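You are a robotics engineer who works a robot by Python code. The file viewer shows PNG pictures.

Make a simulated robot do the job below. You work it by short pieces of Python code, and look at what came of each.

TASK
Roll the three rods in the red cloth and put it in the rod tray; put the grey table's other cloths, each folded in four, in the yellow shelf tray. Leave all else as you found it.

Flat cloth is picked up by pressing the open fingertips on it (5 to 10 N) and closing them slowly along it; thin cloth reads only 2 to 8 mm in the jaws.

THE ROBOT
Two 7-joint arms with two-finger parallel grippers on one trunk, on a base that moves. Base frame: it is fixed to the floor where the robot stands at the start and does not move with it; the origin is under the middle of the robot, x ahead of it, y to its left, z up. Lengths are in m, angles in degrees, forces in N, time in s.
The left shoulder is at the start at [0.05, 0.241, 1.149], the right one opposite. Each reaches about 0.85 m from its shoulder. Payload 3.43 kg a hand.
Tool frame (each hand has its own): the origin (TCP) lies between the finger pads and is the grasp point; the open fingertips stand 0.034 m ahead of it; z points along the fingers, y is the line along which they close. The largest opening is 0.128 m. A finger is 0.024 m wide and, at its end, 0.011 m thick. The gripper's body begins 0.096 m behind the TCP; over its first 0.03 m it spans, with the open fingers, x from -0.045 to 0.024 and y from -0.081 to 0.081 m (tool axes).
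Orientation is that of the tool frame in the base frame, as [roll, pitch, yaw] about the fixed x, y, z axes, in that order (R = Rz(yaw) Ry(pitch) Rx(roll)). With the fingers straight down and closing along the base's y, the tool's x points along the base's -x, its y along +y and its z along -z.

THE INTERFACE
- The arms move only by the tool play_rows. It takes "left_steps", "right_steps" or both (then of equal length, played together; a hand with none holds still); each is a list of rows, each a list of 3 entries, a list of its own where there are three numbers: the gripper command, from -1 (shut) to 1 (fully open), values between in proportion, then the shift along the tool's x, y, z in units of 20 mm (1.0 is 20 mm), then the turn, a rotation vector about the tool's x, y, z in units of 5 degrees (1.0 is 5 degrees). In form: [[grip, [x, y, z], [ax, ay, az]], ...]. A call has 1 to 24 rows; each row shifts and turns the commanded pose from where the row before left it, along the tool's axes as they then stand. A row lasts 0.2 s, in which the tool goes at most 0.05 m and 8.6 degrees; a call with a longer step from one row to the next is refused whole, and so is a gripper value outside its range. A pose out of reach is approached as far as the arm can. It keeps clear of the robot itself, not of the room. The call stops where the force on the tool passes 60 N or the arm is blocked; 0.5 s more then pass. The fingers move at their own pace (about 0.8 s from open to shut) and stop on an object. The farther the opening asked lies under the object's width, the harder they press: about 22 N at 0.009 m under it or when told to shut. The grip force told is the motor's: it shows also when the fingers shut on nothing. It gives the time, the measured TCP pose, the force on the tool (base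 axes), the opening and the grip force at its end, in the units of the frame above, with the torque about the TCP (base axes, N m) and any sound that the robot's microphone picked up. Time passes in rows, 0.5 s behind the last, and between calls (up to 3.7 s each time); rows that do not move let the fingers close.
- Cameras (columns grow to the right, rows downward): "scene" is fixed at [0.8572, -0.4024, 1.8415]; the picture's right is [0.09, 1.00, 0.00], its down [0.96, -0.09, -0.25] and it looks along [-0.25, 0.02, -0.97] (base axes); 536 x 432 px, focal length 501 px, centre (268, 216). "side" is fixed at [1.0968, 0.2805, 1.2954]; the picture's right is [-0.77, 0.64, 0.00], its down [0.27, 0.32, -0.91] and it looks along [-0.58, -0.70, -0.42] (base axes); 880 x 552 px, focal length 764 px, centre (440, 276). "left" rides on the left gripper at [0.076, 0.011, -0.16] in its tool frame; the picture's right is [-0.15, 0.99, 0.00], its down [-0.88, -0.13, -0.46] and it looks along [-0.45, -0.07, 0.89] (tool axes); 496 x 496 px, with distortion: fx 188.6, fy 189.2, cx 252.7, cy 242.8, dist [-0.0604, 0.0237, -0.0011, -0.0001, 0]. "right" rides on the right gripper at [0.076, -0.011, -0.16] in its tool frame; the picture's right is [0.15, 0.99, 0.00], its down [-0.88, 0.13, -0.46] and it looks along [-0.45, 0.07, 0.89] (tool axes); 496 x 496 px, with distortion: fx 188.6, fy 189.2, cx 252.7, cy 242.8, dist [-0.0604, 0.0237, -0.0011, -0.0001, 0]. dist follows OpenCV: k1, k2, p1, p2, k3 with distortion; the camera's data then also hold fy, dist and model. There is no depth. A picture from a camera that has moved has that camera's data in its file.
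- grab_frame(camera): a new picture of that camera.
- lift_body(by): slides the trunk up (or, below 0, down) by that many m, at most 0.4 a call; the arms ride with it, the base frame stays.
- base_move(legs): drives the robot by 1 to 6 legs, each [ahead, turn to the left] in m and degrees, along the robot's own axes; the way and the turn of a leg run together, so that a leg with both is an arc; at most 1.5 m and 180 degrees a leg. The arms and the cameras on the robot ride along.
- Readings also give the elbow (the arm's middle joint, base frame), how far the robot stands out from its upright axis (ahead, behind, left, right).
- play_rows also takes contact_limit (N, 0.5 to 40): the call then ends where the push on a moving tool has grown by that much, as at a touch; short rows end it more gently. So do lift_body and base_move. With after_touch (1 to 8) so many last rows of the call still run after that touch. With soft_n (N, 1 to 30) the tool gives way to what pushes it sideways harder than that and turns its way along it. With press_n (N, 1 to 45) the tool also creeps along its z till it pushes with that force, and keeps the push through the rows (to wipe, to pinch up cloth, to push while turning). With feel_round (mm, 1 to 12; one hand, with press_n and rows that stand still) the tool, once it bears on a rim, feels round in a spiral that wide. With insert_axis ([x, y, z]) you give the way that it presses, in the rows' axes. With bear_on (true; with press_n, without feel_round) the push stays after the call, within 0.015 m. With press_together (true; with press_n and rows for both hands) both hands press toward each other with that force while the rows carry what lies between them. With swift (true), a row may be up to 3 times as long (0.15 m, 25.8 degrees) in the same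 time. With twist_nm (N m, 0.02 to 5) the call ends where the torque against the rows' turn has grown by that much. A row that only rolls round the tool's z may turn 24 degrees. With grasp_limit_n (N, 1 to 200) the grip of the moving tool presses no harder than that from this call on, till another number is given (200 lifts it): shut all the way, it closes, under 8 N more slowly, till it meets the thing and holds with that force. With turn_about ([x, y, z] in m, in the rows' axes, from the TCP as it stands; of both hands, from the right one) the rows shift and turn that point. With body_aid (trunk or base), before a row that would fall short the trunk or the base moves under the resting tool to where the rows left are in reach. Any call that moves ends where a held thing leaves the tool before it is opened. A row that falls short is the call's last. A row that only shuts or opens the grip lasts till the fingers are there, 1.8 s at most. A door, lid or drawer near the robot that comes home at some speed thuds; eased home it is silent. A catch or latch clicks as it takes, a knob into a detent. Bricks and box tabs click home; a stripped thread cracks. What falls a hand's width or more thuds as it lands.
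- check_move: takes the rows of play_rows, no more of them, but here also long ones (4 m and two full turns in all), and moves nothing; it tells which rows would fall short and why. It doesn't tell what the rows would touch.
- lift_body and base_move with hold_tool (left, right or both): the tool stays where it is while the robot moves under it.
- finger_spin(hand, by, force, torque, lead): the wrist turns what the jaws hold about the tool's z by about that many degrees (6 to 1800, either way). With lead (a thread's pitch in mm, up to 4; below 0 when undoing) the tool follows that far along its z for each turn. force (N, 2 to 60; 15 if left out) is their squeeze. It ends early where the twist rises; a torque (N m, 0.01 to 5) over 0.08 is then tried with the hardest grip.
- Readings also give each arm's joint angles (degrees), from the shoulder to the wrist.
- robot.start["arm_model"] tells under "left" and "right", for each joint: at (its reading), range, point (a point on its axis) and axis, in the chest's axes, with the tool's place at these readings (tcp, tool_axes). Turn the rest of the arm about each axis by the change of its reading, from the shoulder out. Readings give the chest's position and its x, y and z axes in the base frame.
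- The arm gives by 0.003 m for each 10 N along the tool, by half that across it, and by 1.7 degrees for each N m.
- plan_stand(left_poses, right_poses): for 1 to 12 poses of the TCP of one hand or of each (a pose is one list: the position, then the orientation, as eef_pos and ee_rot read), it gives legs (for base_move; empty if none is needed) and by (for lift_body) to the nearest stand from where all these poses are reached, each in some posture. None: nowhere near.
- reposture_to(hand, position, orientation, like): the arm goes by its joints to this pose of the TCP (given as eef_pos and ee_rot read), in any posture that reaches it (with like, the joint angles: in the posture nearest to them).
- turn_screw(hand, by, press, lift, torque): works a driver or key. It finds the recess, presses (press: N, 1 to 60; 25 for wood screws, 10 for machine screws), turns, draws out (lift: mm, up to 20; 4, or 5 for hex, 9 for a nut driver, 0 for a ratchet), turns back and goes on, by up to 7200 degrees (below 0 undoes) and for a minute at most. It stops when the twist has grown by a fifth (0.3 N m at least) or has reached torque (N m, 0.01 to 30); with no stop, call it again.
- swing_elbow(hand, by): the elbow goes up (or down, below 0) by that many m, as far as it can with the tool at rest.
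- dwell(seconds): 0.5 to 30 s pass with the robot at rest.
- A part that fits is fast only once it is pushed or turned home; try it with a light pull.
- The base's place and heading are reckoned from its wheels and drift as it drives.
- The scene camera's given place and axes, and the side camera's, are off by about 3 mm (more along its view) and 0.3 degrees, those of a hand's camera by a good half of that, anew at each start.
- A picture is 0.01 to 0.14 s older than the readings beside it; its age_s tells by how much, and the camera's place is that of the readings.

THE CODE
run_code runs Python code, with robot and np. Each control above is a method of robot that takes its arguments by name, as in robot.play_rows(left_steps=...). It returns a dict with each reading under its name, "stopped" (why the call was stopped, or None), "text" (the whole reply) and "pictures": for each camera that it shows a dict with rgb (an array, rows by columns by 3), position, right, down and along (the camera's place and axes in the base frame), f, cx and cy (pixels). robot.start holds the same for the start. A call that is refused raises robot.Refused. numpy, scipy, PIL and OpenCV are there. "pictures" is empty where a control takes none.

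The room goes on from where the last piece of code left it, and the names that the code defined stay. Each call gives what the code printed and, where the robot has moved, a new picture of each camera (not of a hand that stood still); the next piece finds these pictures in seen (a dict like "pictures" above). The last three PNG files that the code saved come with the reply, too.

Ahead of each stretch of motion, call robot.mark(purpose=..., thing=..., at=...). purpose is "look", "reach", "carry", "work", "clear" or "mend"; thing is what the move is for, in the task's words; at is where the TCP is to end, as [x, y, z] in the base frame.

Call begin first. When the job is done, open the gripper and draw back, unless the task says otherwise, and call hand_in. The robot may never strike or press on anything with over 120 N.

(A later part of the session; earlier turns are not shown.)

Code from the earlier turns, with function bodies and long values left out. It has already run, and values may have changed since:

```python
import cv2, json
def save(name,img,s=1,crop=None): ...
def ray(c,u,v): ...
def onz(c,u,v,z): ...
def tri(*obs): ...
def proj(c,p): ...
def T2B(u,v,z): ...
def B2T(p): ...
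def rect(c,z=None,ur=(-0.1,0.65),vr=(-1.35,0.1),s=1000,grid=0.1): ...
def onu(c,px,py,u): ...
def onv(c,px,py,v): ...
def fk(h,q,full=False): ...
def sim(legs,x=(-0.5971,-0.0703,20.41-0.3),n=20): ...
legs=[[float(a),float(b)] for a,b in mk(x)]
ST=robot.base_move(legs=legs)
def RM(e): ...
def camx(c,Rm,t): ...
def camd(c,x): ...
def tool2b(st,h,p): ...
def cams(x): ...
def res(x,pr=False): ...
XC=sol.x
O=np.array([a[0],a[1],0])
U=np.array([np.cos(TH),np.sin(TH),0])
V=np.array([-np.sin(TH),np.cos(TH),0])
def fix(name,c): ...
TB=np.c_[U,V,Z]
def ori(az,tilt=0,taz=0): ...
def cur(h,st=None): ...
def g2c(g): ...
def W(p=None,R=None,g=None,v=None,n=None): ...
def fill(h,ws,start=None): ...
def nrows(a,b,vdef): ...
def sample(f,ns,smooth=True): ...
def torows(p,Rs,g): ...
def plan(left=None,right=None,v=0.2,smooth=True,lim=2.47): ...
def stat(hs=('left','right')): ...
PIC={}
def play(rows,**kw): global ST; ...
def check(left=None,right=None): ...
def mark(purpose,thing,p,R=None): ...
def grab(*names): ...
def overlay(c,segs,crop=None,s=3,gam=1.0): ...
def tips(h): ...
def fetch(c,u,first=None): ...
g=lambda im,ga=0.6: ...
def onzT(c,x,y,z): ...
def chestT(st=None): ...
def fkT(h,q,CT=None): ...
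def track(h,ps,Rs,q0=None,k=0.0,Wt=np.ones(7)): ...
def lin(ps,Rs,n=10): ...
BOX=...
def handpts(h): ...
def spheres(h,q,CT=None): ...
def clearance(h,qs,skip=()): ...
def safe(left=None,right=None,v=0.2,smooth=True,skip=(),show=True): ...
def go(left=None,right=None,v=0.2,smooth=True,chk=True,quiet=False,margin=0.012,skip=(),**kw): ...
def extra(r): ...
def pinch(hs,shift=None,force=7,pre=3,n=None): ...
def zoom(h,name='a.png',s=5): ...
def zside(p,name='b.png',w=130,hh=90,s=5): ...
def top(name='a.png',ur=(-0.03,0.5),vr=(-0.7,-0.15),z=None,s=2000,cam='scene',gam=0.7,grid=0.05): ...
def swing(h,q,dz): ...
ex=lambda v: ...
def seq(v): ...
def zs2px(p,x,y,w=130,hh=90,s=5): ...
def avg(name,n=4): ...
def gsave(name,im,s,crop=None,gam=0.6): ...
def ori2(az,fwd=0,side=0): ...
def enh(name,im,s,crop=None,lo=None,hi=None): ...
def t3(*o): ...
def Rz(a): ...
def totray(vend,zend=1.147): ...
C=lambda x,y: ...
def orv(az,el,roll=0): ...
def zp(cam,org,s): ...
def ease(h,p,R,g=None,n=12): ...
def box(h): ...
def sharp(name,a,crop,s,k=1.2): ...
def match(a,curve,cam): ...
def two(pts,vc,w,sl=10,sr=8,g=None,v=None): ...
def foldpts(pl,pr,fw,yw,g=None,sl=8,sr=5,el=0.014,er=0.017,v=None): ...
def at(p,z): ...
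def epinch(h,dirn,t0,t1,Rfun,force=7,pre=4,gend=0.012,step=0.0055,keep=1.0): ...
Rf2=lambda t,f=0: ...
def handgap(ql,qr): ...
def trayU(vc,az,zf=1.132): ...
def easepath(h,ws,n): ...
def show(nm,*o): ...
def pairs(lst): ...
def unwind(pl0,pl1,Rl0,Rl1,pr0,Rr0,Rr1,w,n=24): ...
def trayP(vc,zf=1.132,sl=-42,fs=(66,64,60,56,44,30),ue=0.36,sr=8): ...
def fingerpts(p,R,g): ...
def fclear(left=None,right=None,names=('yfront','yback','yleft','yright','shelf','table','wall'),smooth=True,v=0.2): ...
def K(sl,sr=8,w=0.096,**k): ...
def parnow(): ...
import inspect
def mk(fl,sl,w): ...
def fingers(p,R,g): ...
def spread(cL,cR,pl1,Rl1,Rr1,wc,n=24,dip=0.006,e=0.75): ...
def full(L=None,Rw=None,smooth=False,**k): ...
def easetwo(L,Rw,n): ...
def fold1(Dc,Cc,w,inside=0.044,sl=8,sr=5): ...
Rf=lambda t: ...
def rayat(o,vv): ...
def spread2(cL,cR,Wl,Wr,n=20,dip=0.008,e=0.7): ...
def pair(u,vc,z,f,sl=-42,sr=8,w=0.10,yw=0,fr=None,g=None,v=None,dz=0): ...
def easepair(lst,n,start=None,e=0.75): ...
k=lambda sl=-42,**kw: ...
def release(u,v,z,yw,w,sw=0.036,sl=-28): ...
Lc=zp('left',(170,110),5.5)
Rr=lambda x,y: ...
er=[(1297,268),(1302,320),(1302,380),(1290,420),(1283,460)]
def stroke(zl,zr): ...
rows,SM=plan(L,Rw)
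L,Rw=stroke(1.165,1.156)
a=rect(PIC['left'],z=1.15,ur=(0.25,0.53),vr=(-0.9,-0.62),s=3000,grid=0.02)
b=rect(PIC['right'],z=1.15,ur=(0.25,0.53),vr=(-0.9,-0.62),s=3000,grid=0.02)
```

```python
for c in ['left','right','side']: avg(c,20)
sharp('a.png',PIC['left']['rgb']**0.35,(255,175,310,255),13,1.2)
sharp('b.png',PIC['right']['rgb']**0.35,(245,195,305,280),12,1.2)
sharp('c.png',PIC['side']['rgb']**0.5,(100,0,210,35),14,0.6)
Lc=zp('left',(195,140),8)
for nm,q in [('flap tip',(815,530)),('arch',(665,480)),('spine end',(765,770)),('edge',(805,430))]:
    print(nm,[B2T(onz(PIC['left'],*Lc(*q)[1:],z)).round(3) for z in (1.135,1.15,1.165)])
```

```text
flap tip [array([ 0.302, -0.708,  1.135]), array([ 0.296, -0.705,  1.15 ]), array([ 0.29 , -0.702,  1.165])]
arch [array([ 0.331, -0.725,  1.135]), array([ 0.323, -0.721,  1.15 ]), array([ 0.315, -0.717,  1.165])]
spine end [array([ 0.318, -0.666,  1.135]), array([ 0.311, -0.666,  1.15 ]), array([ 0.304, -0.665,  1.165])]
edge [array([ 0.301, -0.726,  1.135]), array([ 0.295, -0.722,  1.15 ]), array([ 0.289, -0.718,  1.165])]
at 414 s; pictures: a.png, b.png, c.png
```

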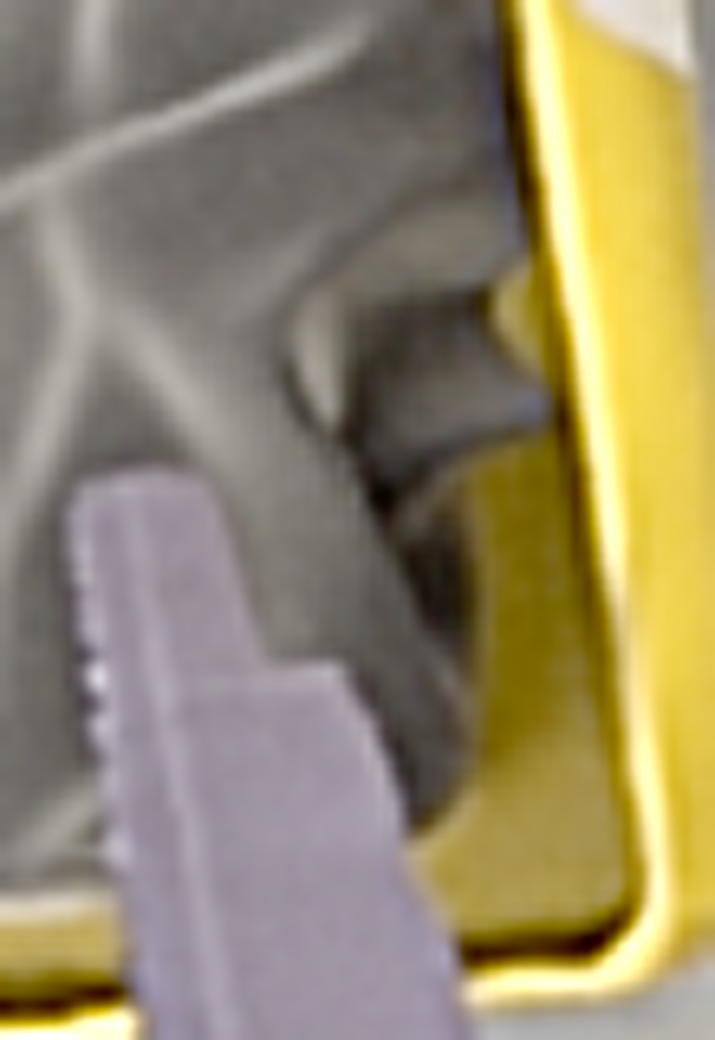

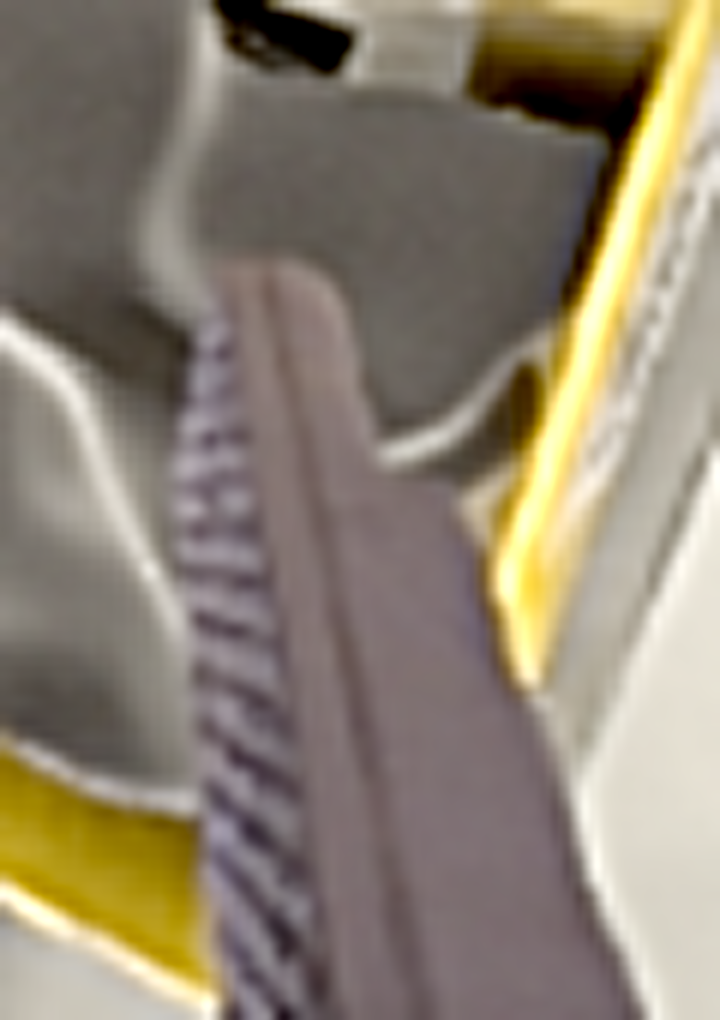

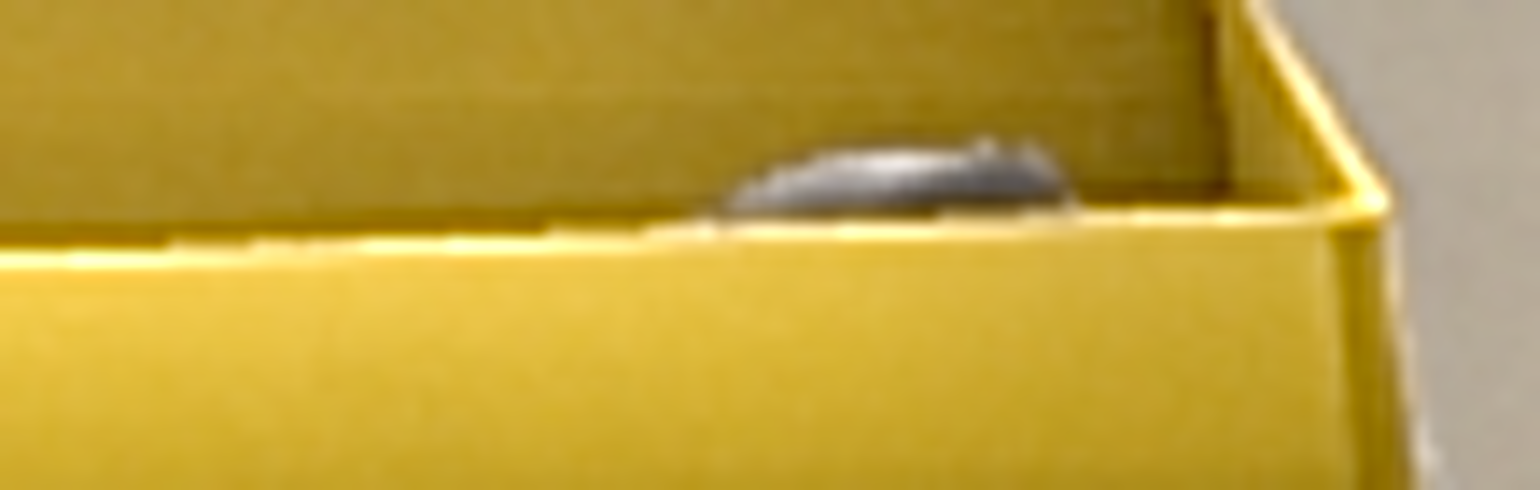

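```python
print({k:v for k,v in ST.items() if k not in('pictures','text')})
print(ST['text'][-1500:])
print('O',O,'U',U,'V',V,'start origin in table frame',B2T([0,0,0]))
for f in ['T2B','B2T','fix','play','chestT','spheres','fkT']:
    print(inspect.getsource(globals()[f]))
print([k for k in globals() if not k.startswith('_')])
```

```text
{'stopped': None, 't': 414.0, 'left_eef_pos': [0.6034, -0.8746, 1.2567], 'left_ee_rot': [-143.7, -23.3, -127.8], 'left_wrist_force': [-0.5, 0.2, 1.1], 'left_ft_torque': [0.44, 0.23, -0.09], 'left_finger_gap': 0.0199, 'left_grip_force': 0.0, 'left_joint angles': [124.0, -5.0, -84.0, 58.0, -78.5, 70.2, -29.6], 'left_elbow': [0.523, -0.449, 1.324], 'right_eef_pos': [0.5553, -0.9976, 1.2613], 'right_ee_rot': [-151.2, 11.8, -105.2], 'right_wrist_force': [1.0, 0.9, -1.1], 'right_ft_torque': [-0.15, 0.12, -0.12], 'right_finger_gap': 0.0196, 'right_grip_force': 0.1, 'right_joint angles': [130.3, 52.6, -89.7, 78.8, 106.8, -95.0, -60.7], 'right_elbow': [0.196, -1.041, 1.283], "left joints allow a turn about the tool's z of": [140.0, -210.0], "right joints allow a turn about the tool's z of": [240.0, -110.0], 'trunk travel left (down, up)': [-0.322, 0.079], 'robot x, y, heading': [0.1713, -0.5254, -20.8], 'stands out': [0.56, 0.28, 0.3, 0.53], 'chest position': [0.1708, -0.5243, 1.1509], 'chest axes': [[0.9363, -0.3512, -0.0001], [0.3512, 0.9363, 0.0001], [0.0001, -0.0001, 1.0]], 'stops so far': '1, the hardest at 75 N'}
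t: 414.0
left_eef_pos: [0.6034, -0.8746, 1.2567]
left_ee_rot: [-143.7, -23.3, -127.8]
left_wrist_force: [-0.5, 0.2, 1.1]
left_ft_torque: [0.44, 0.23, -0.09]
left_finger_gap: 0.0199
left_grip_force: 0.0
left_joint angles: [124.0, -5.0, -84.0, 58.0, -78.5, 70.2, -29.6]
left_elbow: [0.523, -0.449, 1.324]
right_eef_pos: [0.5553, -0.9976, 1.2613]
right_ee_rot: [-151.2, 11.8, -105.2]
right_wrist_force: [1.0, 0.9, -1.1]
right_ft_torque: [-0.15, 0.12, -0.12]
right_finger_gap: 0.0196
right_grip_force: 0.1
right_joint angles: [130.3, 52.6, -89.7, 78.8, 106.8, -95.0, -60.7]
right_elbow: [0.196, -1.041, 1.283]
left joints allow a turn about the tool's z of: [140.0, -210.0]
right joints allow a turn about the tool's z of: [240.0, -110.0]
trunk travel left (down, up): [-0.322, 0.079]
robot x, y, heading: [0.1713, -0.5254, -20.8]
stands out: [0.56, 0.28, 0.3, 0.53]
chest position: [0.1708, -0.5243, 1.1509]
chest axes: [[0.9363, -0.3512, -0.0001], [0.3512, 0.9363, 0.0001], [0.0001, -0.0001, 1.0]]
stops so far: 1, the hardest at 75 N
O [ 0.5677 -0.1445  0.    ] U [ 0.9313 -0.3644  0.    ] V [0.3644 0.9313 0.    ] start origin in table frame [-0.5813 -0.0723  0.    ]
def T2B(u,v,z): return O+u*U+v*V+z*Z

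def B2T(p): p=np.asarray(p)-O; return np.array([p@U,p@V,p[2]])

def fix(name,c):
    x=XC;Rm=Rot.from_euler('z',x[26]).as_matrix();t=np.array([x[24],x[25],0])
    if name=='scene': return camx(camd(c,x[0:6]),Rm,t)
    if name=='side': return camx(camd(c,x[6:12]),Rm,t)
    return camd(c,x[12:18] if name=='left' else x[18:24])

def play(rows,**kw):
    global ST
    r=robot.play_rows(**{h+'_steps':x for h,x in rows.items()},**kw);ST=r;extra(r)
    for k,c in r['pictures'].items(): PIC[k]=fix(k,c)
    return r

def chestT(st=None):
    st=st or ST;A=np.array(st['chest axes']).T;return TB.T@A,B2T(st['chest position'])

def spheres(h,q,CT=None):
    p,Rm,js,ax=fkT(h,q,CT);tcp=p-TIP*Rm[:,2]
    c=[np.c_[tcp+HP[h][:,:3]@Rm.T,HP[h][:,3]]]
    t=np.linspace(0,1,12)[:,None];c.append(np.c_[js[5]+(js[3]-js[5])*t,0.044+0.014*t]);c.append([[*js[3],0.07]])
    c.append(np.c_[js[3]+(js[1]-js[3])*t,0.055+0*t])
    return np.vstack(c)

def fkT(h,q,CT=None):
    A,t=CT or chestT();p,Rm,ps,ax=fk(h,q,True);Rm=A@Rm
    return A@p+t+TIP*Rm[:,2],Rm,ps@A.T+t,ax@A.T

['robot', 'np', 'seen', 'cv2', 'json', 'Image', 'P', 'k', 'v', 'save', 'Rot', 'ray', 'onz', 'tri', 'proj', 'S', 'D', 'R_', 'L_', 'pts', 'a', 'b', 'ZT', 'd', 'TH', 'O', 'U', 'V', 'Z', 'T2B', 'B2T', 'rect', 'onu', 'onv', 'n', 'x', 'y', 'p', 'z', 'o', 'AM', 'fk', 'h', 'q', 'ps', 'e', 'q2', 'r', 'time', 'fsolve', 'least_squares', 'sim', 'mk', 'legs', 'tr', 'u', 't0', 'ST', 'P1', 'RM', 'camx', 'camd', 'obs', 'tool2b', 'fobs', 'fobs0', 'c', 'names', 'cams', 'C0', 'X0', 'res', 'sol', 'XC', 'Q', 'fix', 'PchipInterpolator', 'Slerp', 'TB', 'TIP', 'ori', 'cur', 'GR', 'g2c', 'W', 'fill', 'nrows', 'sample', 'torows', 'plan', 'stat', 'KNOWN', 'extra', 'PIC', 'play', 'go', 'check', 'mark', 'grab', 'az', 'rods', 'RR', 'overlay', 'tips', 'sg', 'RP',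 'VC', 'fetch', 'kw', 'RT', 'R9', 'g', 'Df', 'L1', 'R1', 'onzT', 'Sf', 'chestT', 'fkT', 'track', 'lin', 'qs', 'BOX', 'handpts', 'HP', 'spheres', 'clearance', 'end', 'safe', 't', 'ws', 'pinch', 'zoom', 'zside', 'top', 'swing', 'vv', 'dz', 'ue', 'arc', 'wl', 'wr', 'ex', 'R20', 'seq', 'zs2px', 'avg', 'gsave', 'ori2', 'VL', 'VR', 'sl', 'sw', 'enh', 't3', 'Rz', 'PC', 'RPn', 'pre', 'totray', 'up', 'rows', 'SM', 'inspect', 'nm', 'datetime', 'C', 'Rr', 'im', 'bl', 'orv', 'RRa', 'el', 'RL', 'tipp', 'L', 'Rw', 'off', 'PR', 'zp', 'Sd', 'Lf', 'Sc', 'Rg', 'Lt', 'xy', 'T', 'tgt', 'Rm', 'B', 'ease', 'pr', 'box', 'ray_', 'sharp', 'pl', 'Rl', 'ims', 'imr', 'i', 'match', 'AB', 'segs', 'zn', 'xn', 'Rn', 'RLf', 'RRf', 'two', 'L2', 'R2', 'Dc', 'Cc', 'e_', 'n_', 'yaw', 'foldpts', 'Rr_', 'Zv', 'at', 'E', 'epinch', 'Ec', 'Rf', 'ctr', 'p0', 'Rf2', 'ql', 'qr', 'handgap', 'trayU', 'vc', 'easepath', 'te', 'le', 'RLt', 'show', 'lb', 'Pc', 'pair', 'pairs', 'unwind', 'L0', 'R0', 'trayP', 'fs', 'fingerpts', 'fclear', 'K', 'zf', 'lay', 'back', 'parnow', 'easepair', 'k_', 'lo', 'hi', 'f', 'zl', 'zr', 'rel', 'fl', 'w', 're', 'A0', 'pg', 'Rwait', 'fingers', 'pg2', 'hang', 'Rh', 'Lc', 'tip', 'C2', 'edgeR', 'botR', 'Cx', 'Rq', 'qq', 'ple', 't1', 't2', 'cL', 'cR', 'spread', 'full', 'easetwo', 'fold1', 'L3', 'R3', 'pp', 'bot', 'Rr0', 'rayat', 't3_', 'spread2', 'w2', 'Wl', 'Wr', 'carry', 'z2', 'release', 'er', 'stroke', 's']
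at 414 s; pictures: none, as the robot has not moved
```

```python
print(legs)
c=PIC['side']
for z in (0.7,0.75,0.8):
    print(z,[B2T(onz(c,x,y,z)).round(2)[:2] for x,y in [(622,150),(700,215),(778,278),(879,272)]])
print('blue table corner',B2T(onz(c,683,430,0.8)).round(2))
print('left wheel',[B2T(onz(PIC['scene'],x,y,0.08)).round(3) for x,y in [(283,152),(272,143),(262,168),(183,148)]])
gsave('a.png',PIC['side']['rgb'],2,(400,60,880,552),0.5)
gsave('b.png',PIC['right']['rgb'],3,(280,0,496,420),0.45)
gsave('c.png',seen['scene']['rgb'],2,(0,0,536,250),0.45)
```

```text
[[0.16, -85.3252087152771], [0.3667971653527609, 0.0], [0.08, 65.2152087152771]]
0.7 [array([-0.87, -1.28]), array([-0.74, -0.75]), array([-0.67, -0.42]), array([-0.87, -0.38])]
0.75 [array([-0.77, -1.12]), array([-0.65, -0.64]), array([-0.58, -0.34]), array([-0.76, -0.3 ])]
0.8 [array([-0.66, -0.97]), array([-0.56, -0.53]), array([-0.5 , -0.25]), array([-0.66, -0.22])]
blue table corner [-0.13  0.03  0.8 ]
left wheel [array([-0.341, -0.278,  0.08 ]), array([-0.365, -0.327,  0.08 ]), array([-0.258, -0.337,  0.08 ]), array([-0.257, -0.645,  0.08 ])]
at 414 s; pictures: a.png, b.png, c.png
```

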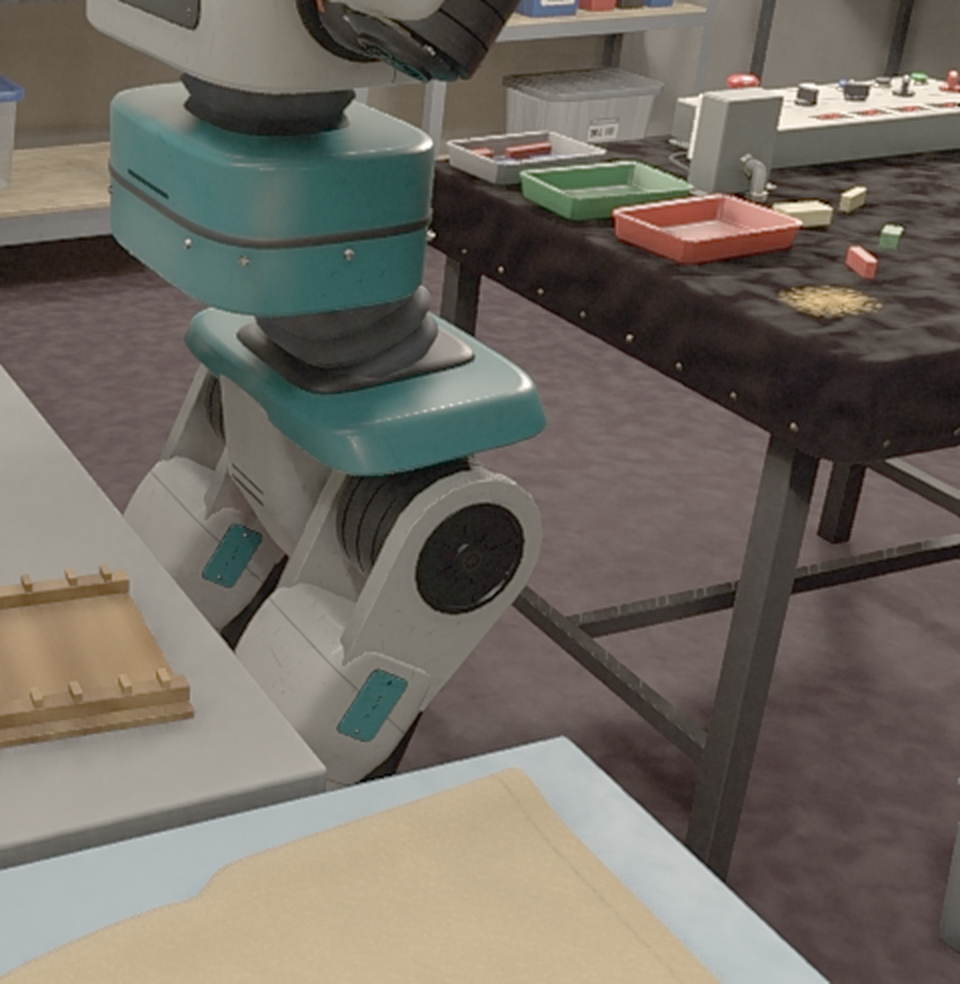

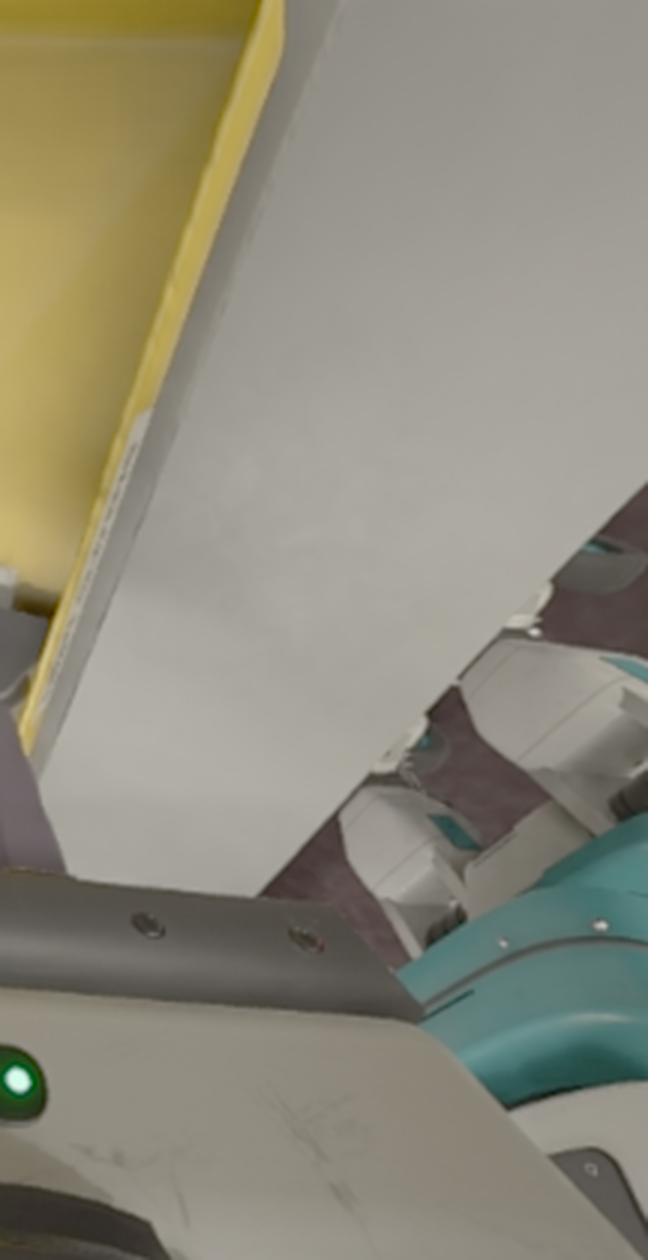

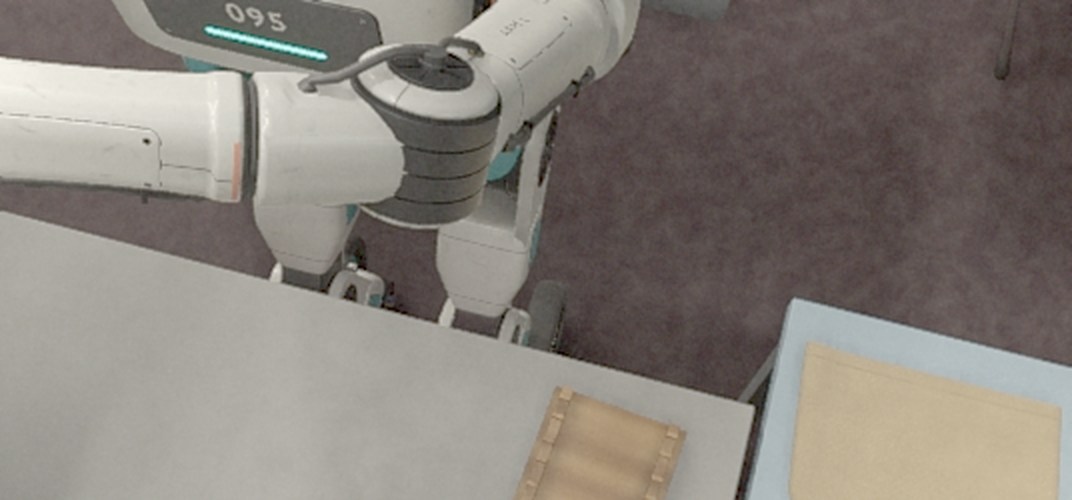

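```python
for c in ['scene','right','left']: avg(c,6)
gsave('a.png',PIC['scene']['rgb'],5,(280,0,536,110),0.4)
gsave('b.png',PIC['right']['rgb'],2,None,0.4)
c0=robot.start['pictures'];print(c0.keys())
gsave('c.png',np.hstack([cv2.resize(c0['scene']['rgb'],(685,552)),c0['side']['rgb']]),1.2,None,0.5)
c=PIC['side']
for z in (0.5,0.55,0.6,0.65):
    print(z,[B2T(onz(c,x,y,z)).round(2)[:2] for x,y in [(622,150),(700,215),(812,240),(879,232)]])
print('foot',B2T(onz(c,817,330,0)),'near leg hidden at',B2T(onz(c,752,497,0)))
```

```text
dict_keys(['scene', 'right', 'left', 'side'])
0.5 [array([-1.27, -1.9 ]), array([-1.11, -1.2 ]), array([-1.27, -0.93]), array([-1.5 , -0.91])]
0.55 [array([-1.17, -1.75]), array([-1.02, -1.09]), array([-1.17, -0.83]), array([-1.38, -0.82])]
0.6 [array([-1.07, -1.59]), array([-0.93, -0.97]), array([-1.07, -0.74]), array([-1.27, -0.72])]
0.65 [array([-0.97, -1.44]), array([-0.83, -0.86]), array([-0.97, -0.64]), array([-1.15, -0.63])]
foot [-1.6815 -1.2025  0.    ] near leg hidden at [-0.8841 -0.5753  0.    ]
at 414 s; pictures: a.png, b.png, c.png
```

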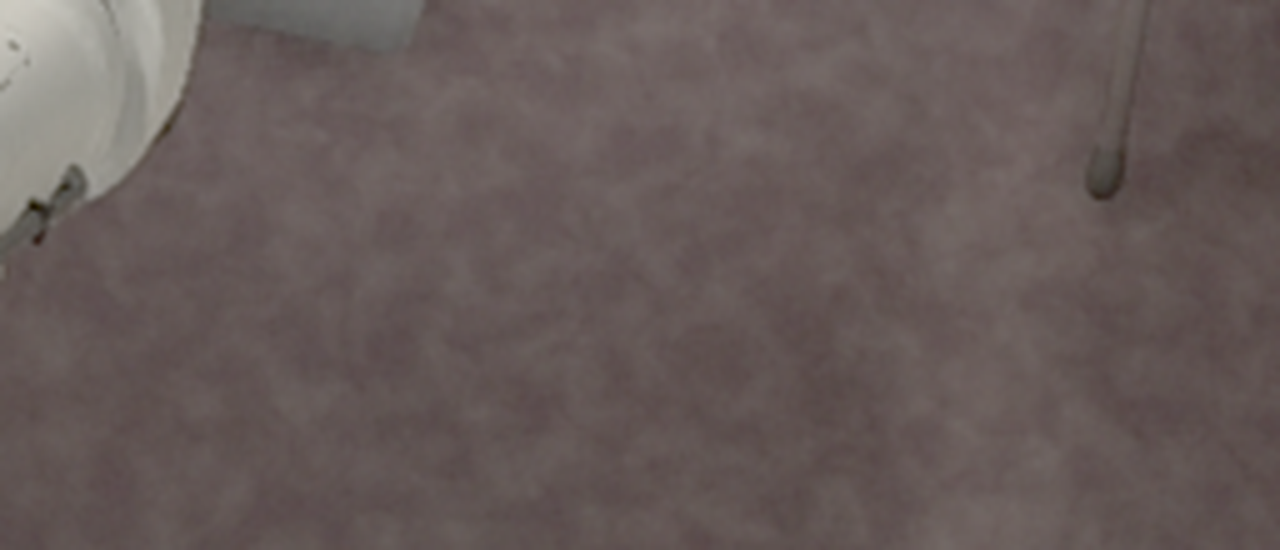

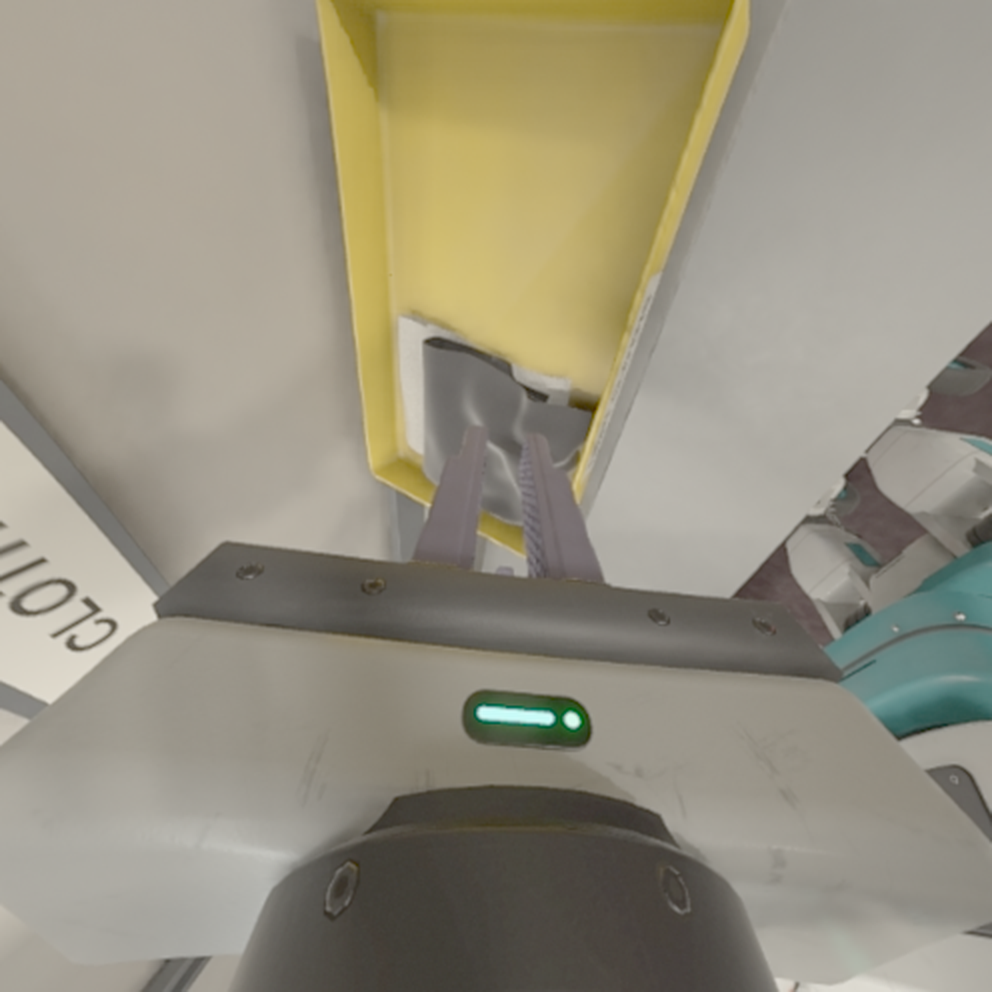

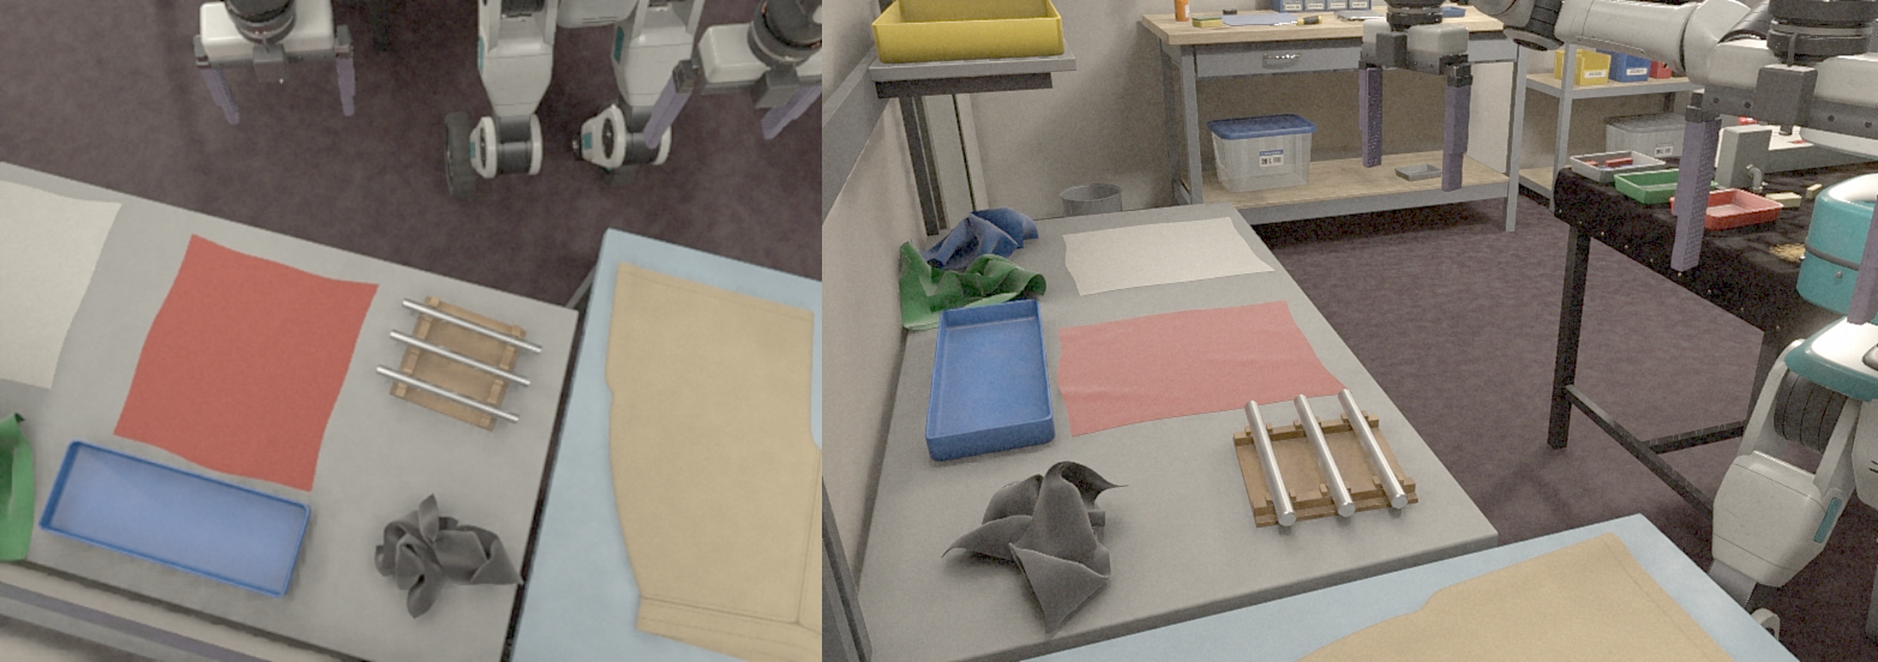

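```python
cs=fix('side',c0['side']);cc=fix('scene',c0['scene'])
f1=B2T(onz(cs,612.5,372.5,0));f2=B2T(onz(cc,247,31,0));print(f1,f2)
o,d=ray(cs,612,142);o=B2T(o);d=TB.T@d;s=np.linalg.norm(f1[:2]-o[:2])/np.linalg.norm(d[:2]);print('top corner',o+d*s*0.99)
print('near edge',[B2T(onz(cs,x,y,0.72)).round(2) for x,y in [(612,142),(700,190),(800,245)]])
for lg in ([[-0.17,40],[0,-80],[0.17,40]],[[-0.06,35],[-0.11,0],[0,-70],[0.11,0],[0.06,35]],[[-0.05,45],[-0.1,0],[0,-90],[0.1,0],[0.05,45]],[[-0.1,50],[-0.14,0],[0,-50],[0.175,0]]):
    tr=sim(lg,(-0.2315,-0.4985,0.7));print(lg,tr[-1].round(3),'min u',tr[:,0].min().round(3))
```

```text
[-0.8615 -1.1971  0.    ] [-0.8557 -0.5684  0.    ]
top corner [-0.7923 -1.2167  0.7458]
near edge [array([-0.85, -1.3 ,  0.72]), array([-0.81, -0.85,  0.72]), array([-0.79, -0.5 ,  0.72])]
[[-0.17, 40], [0, -80], [0.17, 40]] [-0.23  -0.612  0.7  ] min u -0.387
[[-0.06, 35], [-0.11, 0], [0, -70], [0.11, 0], [0.06, 35]] [-0.23 -0.66  0.7 ] min u -0.377
[[-0.05, 45], [-0.1, 0], [0, -90], [0.1, 0], [0.05, 45]] [-0.229 -0.677  0.7  ] min u -0.346
[[-0.1, 50], [-0.14, 0], [0, -50], [0.175, 0]] [-0.232 -0.647  0.7  ] min u -0.407
at 414 s; pictures: none, as the robot has not moved
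```

```python
import copy
for c in ['scene','right','left','side']: avg(c,8)
REF=copy.deepcopy(PIC)
lg=[[-0.06,36],[-0.12,0],[0,-72],[0.12,0],[0.058,35.3]]
tr=sim(lg,(-0.2315,-0.4985,0.7));print(tr[-1].round(3),tr[:,0].min())
# sweep of both arms
S0=np.vstack([spheres(h,np.array(ST[h+'_joint angles'])) for h in ('left','right')]);rel_=(S0[:,:3]-[-0.2315,-0.4985,0])@Rz(0.7)
best={}
for u,v,hd in tr:
    X=rel_@Rz(hd).T+[u,v,0]
    for n,(lo_,hi_) in BOX.items():
        d=(np.linalg.norm(np.maximum(0,np.maximum(lo_-X,X-hi_)),axis=1)-S0[:,3]).min();best[n]=min(best.get(n,9),d)
print({k:round(v,3) for k,v in best.items()})
assert min(best.values())>0.04
pe=np.array([0.315,-0.97,1.232]);mark('reach','green cloth',pe,cur('right')[1])
r=robot.base_move(legs=lg);ST=r;extra(r)
print(r['stopped'],r['robot x, y, heading'],chestT()[1],np.degrees(np.arctan2(chestT()[0][1,0],chestT()[0][0,0])));stat()
for c in ['scene','right','left','side']: avg(c,8)
kw=dict(z=1.171,ur=(0.24,0.53),vr=(-1.02,-0.6),s=2000,grid=0.05)
gsave('a.png',np.vstack([np.hstack([rect(P_[c],**kw) for c in ('left','right')]) for P_ in (REF,PIC)]),1,None,0.7)
```

```text
[-0.231 -0.676 -0.   ] -0.38361773637853547
{'shelf': np.float64(0.12), 'bracket': np.float64(0.169), 'bracket2': np.float64(0.198), 'rail': np.float64(0.269), 'wall': np.float64(0.138), 'post': np.float64(0.164), 'postL': np.float64(0.357), 'table': np.float64(0.313), 'yfront': np.float64(0.093), 'yback': np.float64(0.225), 'yleft': np.float64(0.129), 'yright': np.float64(0.161), 'rail2': np.float64(0.111)}
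None [0.1026, -0.6909, -21.8] [-0.2314 -0.6795  1.1509] -0.3653903725163018
left tip [ 0.3117 -0.8749  1.2312] z [ 0.47 -0.48 -0.74] x [-0.28 -0.88  0.4 ] gap 0.0199 gf 0.0 F [ 1.  -1.8  2.2] q [123.9, -4.9, -84.0, 58.2, -78.5, 70.2, -29.6] elb [ 0.07 -0.49  1.32]
right tip [ 0.3091 -0.9834  1.2322] z [ 0.47  0.22 -0.86] x [ 0.09 -0.98 -0.2 ] gap 0.0196 gf 0.0 F [-1.3 -0.2 -0.5] q [129.9, 52.6, -89.2, 78.8, 106.5, -95.1, -61.0] elb [-0.03 -1.16  1.28]
at 423 s; pictures: scene, right, left, side, a.png
```

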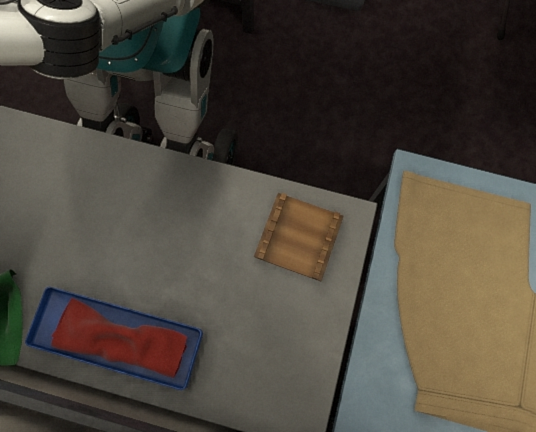

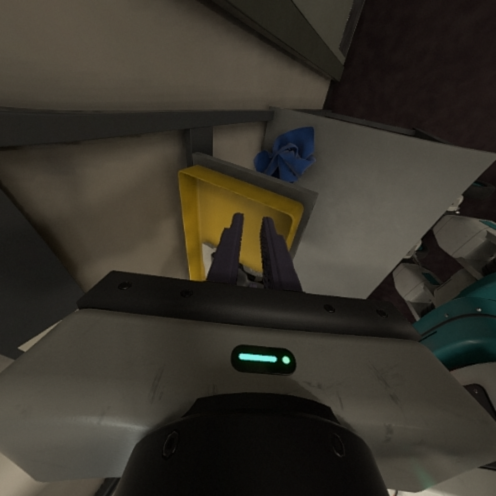

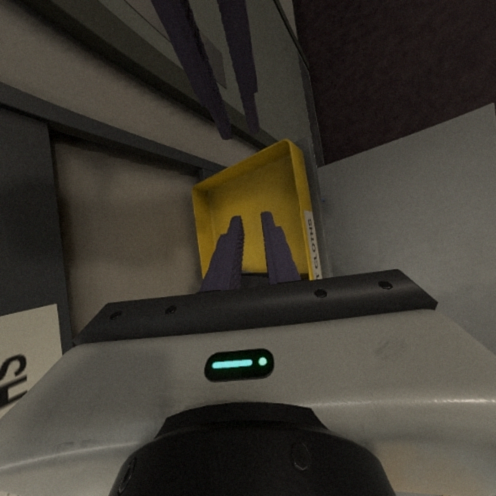

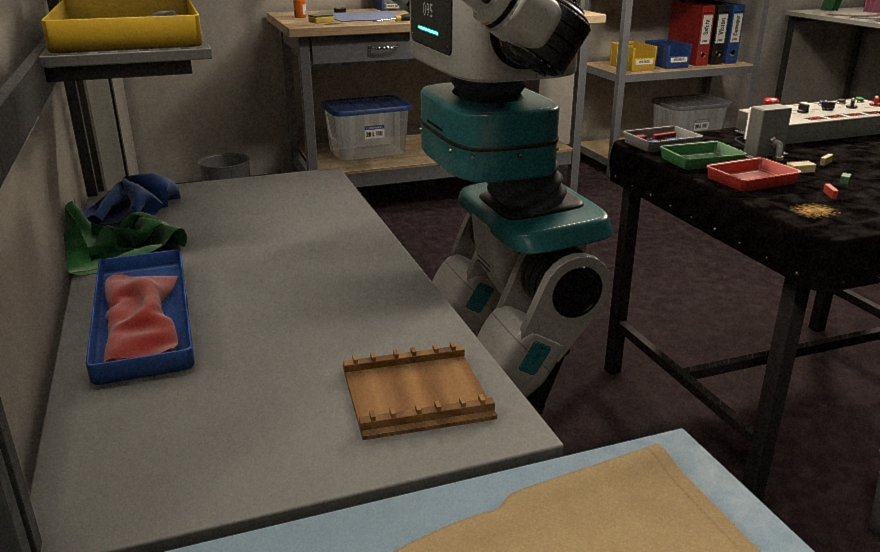

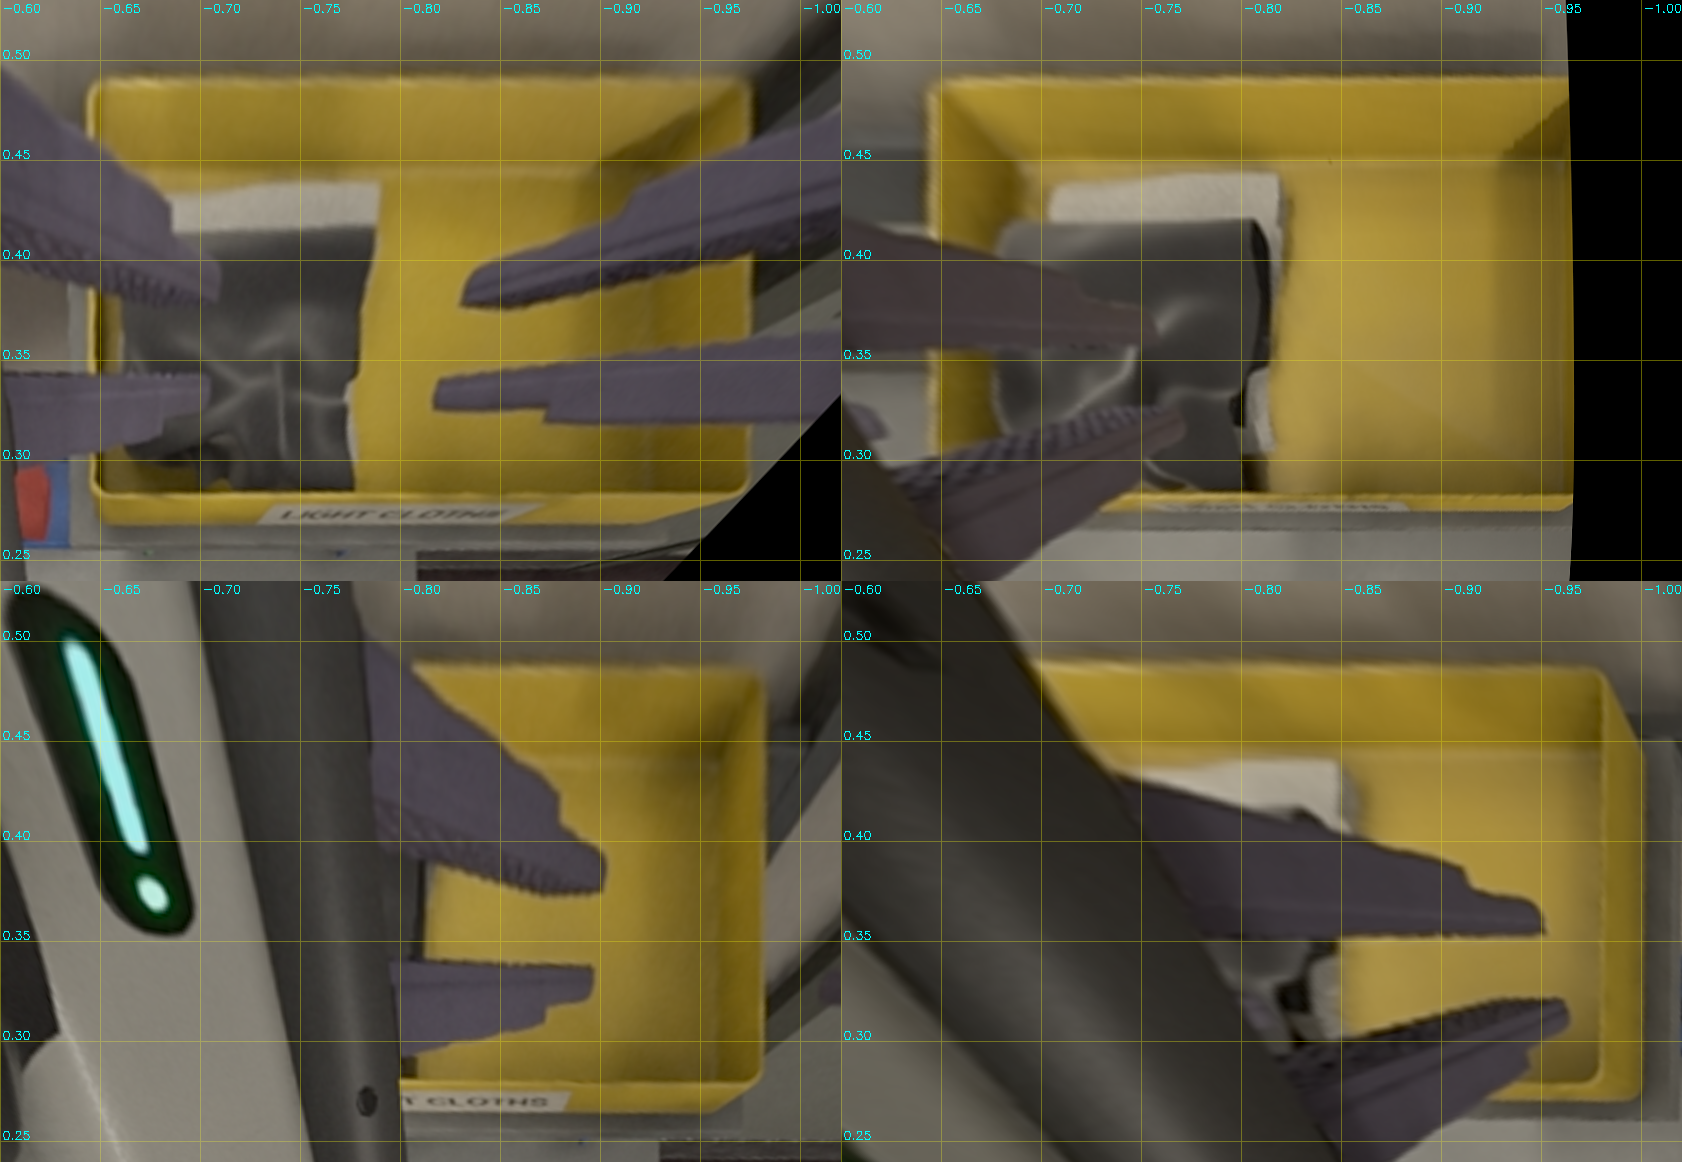

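```python
from scipy.ndimage import map_coordinates,gaussian_filter1d
def prof(c,a,b,n=200,wdir=None):
    a=np.array(a,float);b=np.array(b,float);t=np.linspace(0,1,n)[:,None];X=a+(b-a)*t;acc=0
    for o in np.linspace(-0.008,0.008,9):
        Y=X+o*np.array(wdir);q=proj(c,np.array([T2B(*p) for p in Y]))-0.5
        if q.min()<2 or q.max()>493: return None,None
        acc=acc+map_coordinates(c['rgb'].mean(2),[q[:,1],q[:,0]],order=3)
    return X,acc/9
def edge(c,a,b,wdir,mode):
    X,y=prof(c,a,b,wdir=wdir)
    if X is None: return None
    y=gaussian_filter1d(y,4);g=np.abs(np.gradient(y)) if mode=='step' else y-gaussian_filter1d(y,25)
    i=np.argmax(g[15:-15])+15;return X[i],g[i]
for nm,P_ in (('before',REF),('after',PIC)):
    for c in ('left','right'):
        o=[]
        for v in np.arange(-0.5,-1.06,-0.06):
            e=edge(P_[c],(-0.03,v,0.7995),(0.03,v,0.7995),(0,1,0),'step')
            if e and e[1]>0.6: o.append((round(v,2),round(e[0][0],4)))
        print(nm,c,'table front',[(float(a),float(b)) for a,b in o])
        for lab,u0 in (('front rim',0.282),('back rim',0.49)):
            o=[]
            for v in np.arange(-0.68,-0.96,-0.03):
                e=edge(P_[c],(u0-0.012,v,1.171),(u0+0.012,v,1.171),(0,1,0),'line')
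                if e and e[1]>2: o.append((round(v,2),round(e[0][0],4)))
            print('   ',lab,[(float(a),float(b)) for a,b in o])
        o=[]
        for u in (0.30,0.36,0.42,0.46):
            e=edge(P_[c],(u,-0.965,1.171),(u,-0.992,1.171),(1,0,0),'line')
            if e and e[1]>1: o.append((u,float(round(e[0][1],4))))
        print('    right rim',o)
```

```text
before left table front []
    front rim [(-0.68, 0.2818), (-0.71, 0.2819), (-0.74, 0.2822), (-0.77, 0.2824), (-0.8, 0.2823), (-0.83, 0.2768), (-0.86, 0.2823), (-0.89, 0.2818), (-0.92, 0.2821)]
    back rim [(-0.68, 0.4885), (-0.71, 0.489), (-0.74, 0.4885), (-0.77, 0.4892), (-0.8, 0.4889), (-0.83, 0.4886), (-0.86, 0.4889), (-0.89, 0.4884), (-0.92, 0.4887), (-0.95, 0.4889)]
    right rim [(0.36, -0.9731), (0.46, -0.9722)]
before right table front [(-0.5, 0.0029), (-0.56, 0.0029), (-0.62, -0.0101), (-0.68, 0.0023), (-0.74, 0.0026), (-0.8, 0.0023)]
    front rim [(-0.74, 0.2772), (-0.77, 0.2818), (-0.8, 0.2821), (-0.83, 0.2753), (-0.86, 0.2753), (-0.89, 0.2816), (-0.92, 0.2813), (-0.95, 0.2812)]
    back rim [(-0.68, 0.4891), (-0.71, 0.4892), (-0.74, 0.4893), (-0.77, 0.4892), (-0.8, 0.4896), (-0.83, 0.4896), (-0.86, 0.4897), (-0.89, 0.4897), (-0.92, 0.4901), (-0.95, 0.4901)]
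    right rim []
after left table front []
    front rim [(-0.8, 0.2795), (-0.83, 0.2733), (-0.86, 0.273), (-0.89, 0.2781), (-0.92, 0.2781), (-0.95, 0.2778)]
    back rim [(-0.8, 0.4862), (-0.83, 0.4852), (-0.86, 0.4851), (-0.89, 0.4849), (-0.92, 0.4842), (-0.95, 0.4846)]
    right rim [(0.3, -0.9805), (0.36, -0.982), (0.42, -0.9805), (0.46, -0.9803)]
after right table front [(-0.56, 0.0035), (-0.62, 0.0026), (-0.68, 0.002), (-0.74, 0.0014), (-0.8, 0.0014), (-0.86, -0.0005), (-0.92, -0.0008), (-0.98, -0.0098)]
    front rim [(-0.92, 0.2722), (-0.95, 0.2774)]
    back rim [(-0.71, 0.4866), (-0.74, 0.4864), (-0.77, 0.4864), (-0.8, 0.4861), (-0.83, 0.4852), (-0.86, 0.486), (-0.89, 0.4858), (-0.92, 0.4852), (-0.95, 0.4856)]
    right rim [(0.3, -0.9805), (0.36, -0.9811), (0.42, -0.9816), (0.46, -0.9822)]
at 423 s; pictures: none, as the robot has not moved
```

```python
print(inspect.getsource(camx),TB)
def drift(deg,du,dv,c=(-0.231,-0.68)):
    global O,U,V,TB,XC
    Rm=Rz(deg);cB=T2B(c[0],c[1],0);t=cB-Rm@cB+du*U+dv*V
    O=Rm@O+t;U=Rm@U;V=Rm@V;TB=Rm@TB
    XC=np.array(XC,float);XC[24:26]=(Rm@np.r_[XC[24:26],0]+t)[:2];XC[26]+=np.radians(deg)
drift(-0.55,-0.001,-0.001)
for c in ['scene','right','left','side']: avg(c,8)
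print(B2T(onz(PIC['side'],612.5,372.5,0)),chestT()[1]);stat()
gsave('a.png',PIC['right']['rgb'],7,(235,110,335,200),0.45)
gsave('b.png',PIC['side']['rgb'],7,(50,160,200,290),0.5)
```

```text
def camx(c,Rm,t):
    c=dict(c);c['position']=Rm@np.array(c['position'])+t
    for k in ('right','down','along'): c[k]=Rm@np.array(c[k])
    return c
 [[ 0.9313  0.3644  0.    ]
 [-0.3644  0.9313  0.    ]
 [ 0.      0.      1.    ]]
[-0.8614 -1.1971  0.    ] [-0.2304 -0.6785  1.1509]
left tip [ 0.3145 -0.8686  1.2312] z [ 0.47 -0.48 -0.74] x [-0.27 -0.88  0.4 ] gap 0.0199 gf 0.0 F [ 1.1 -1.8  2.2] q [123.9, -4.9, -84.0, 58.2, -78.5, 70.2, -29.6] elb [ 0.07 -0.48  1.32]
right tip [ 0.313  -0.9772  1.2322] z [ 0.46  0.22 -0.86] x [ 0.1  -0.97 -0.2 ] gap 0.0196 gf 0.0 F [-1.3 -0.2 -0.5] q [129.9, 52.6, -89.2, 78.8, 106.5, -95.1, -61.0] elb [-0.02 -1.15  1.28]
at 423 s; pictures: a.png, b.png
```

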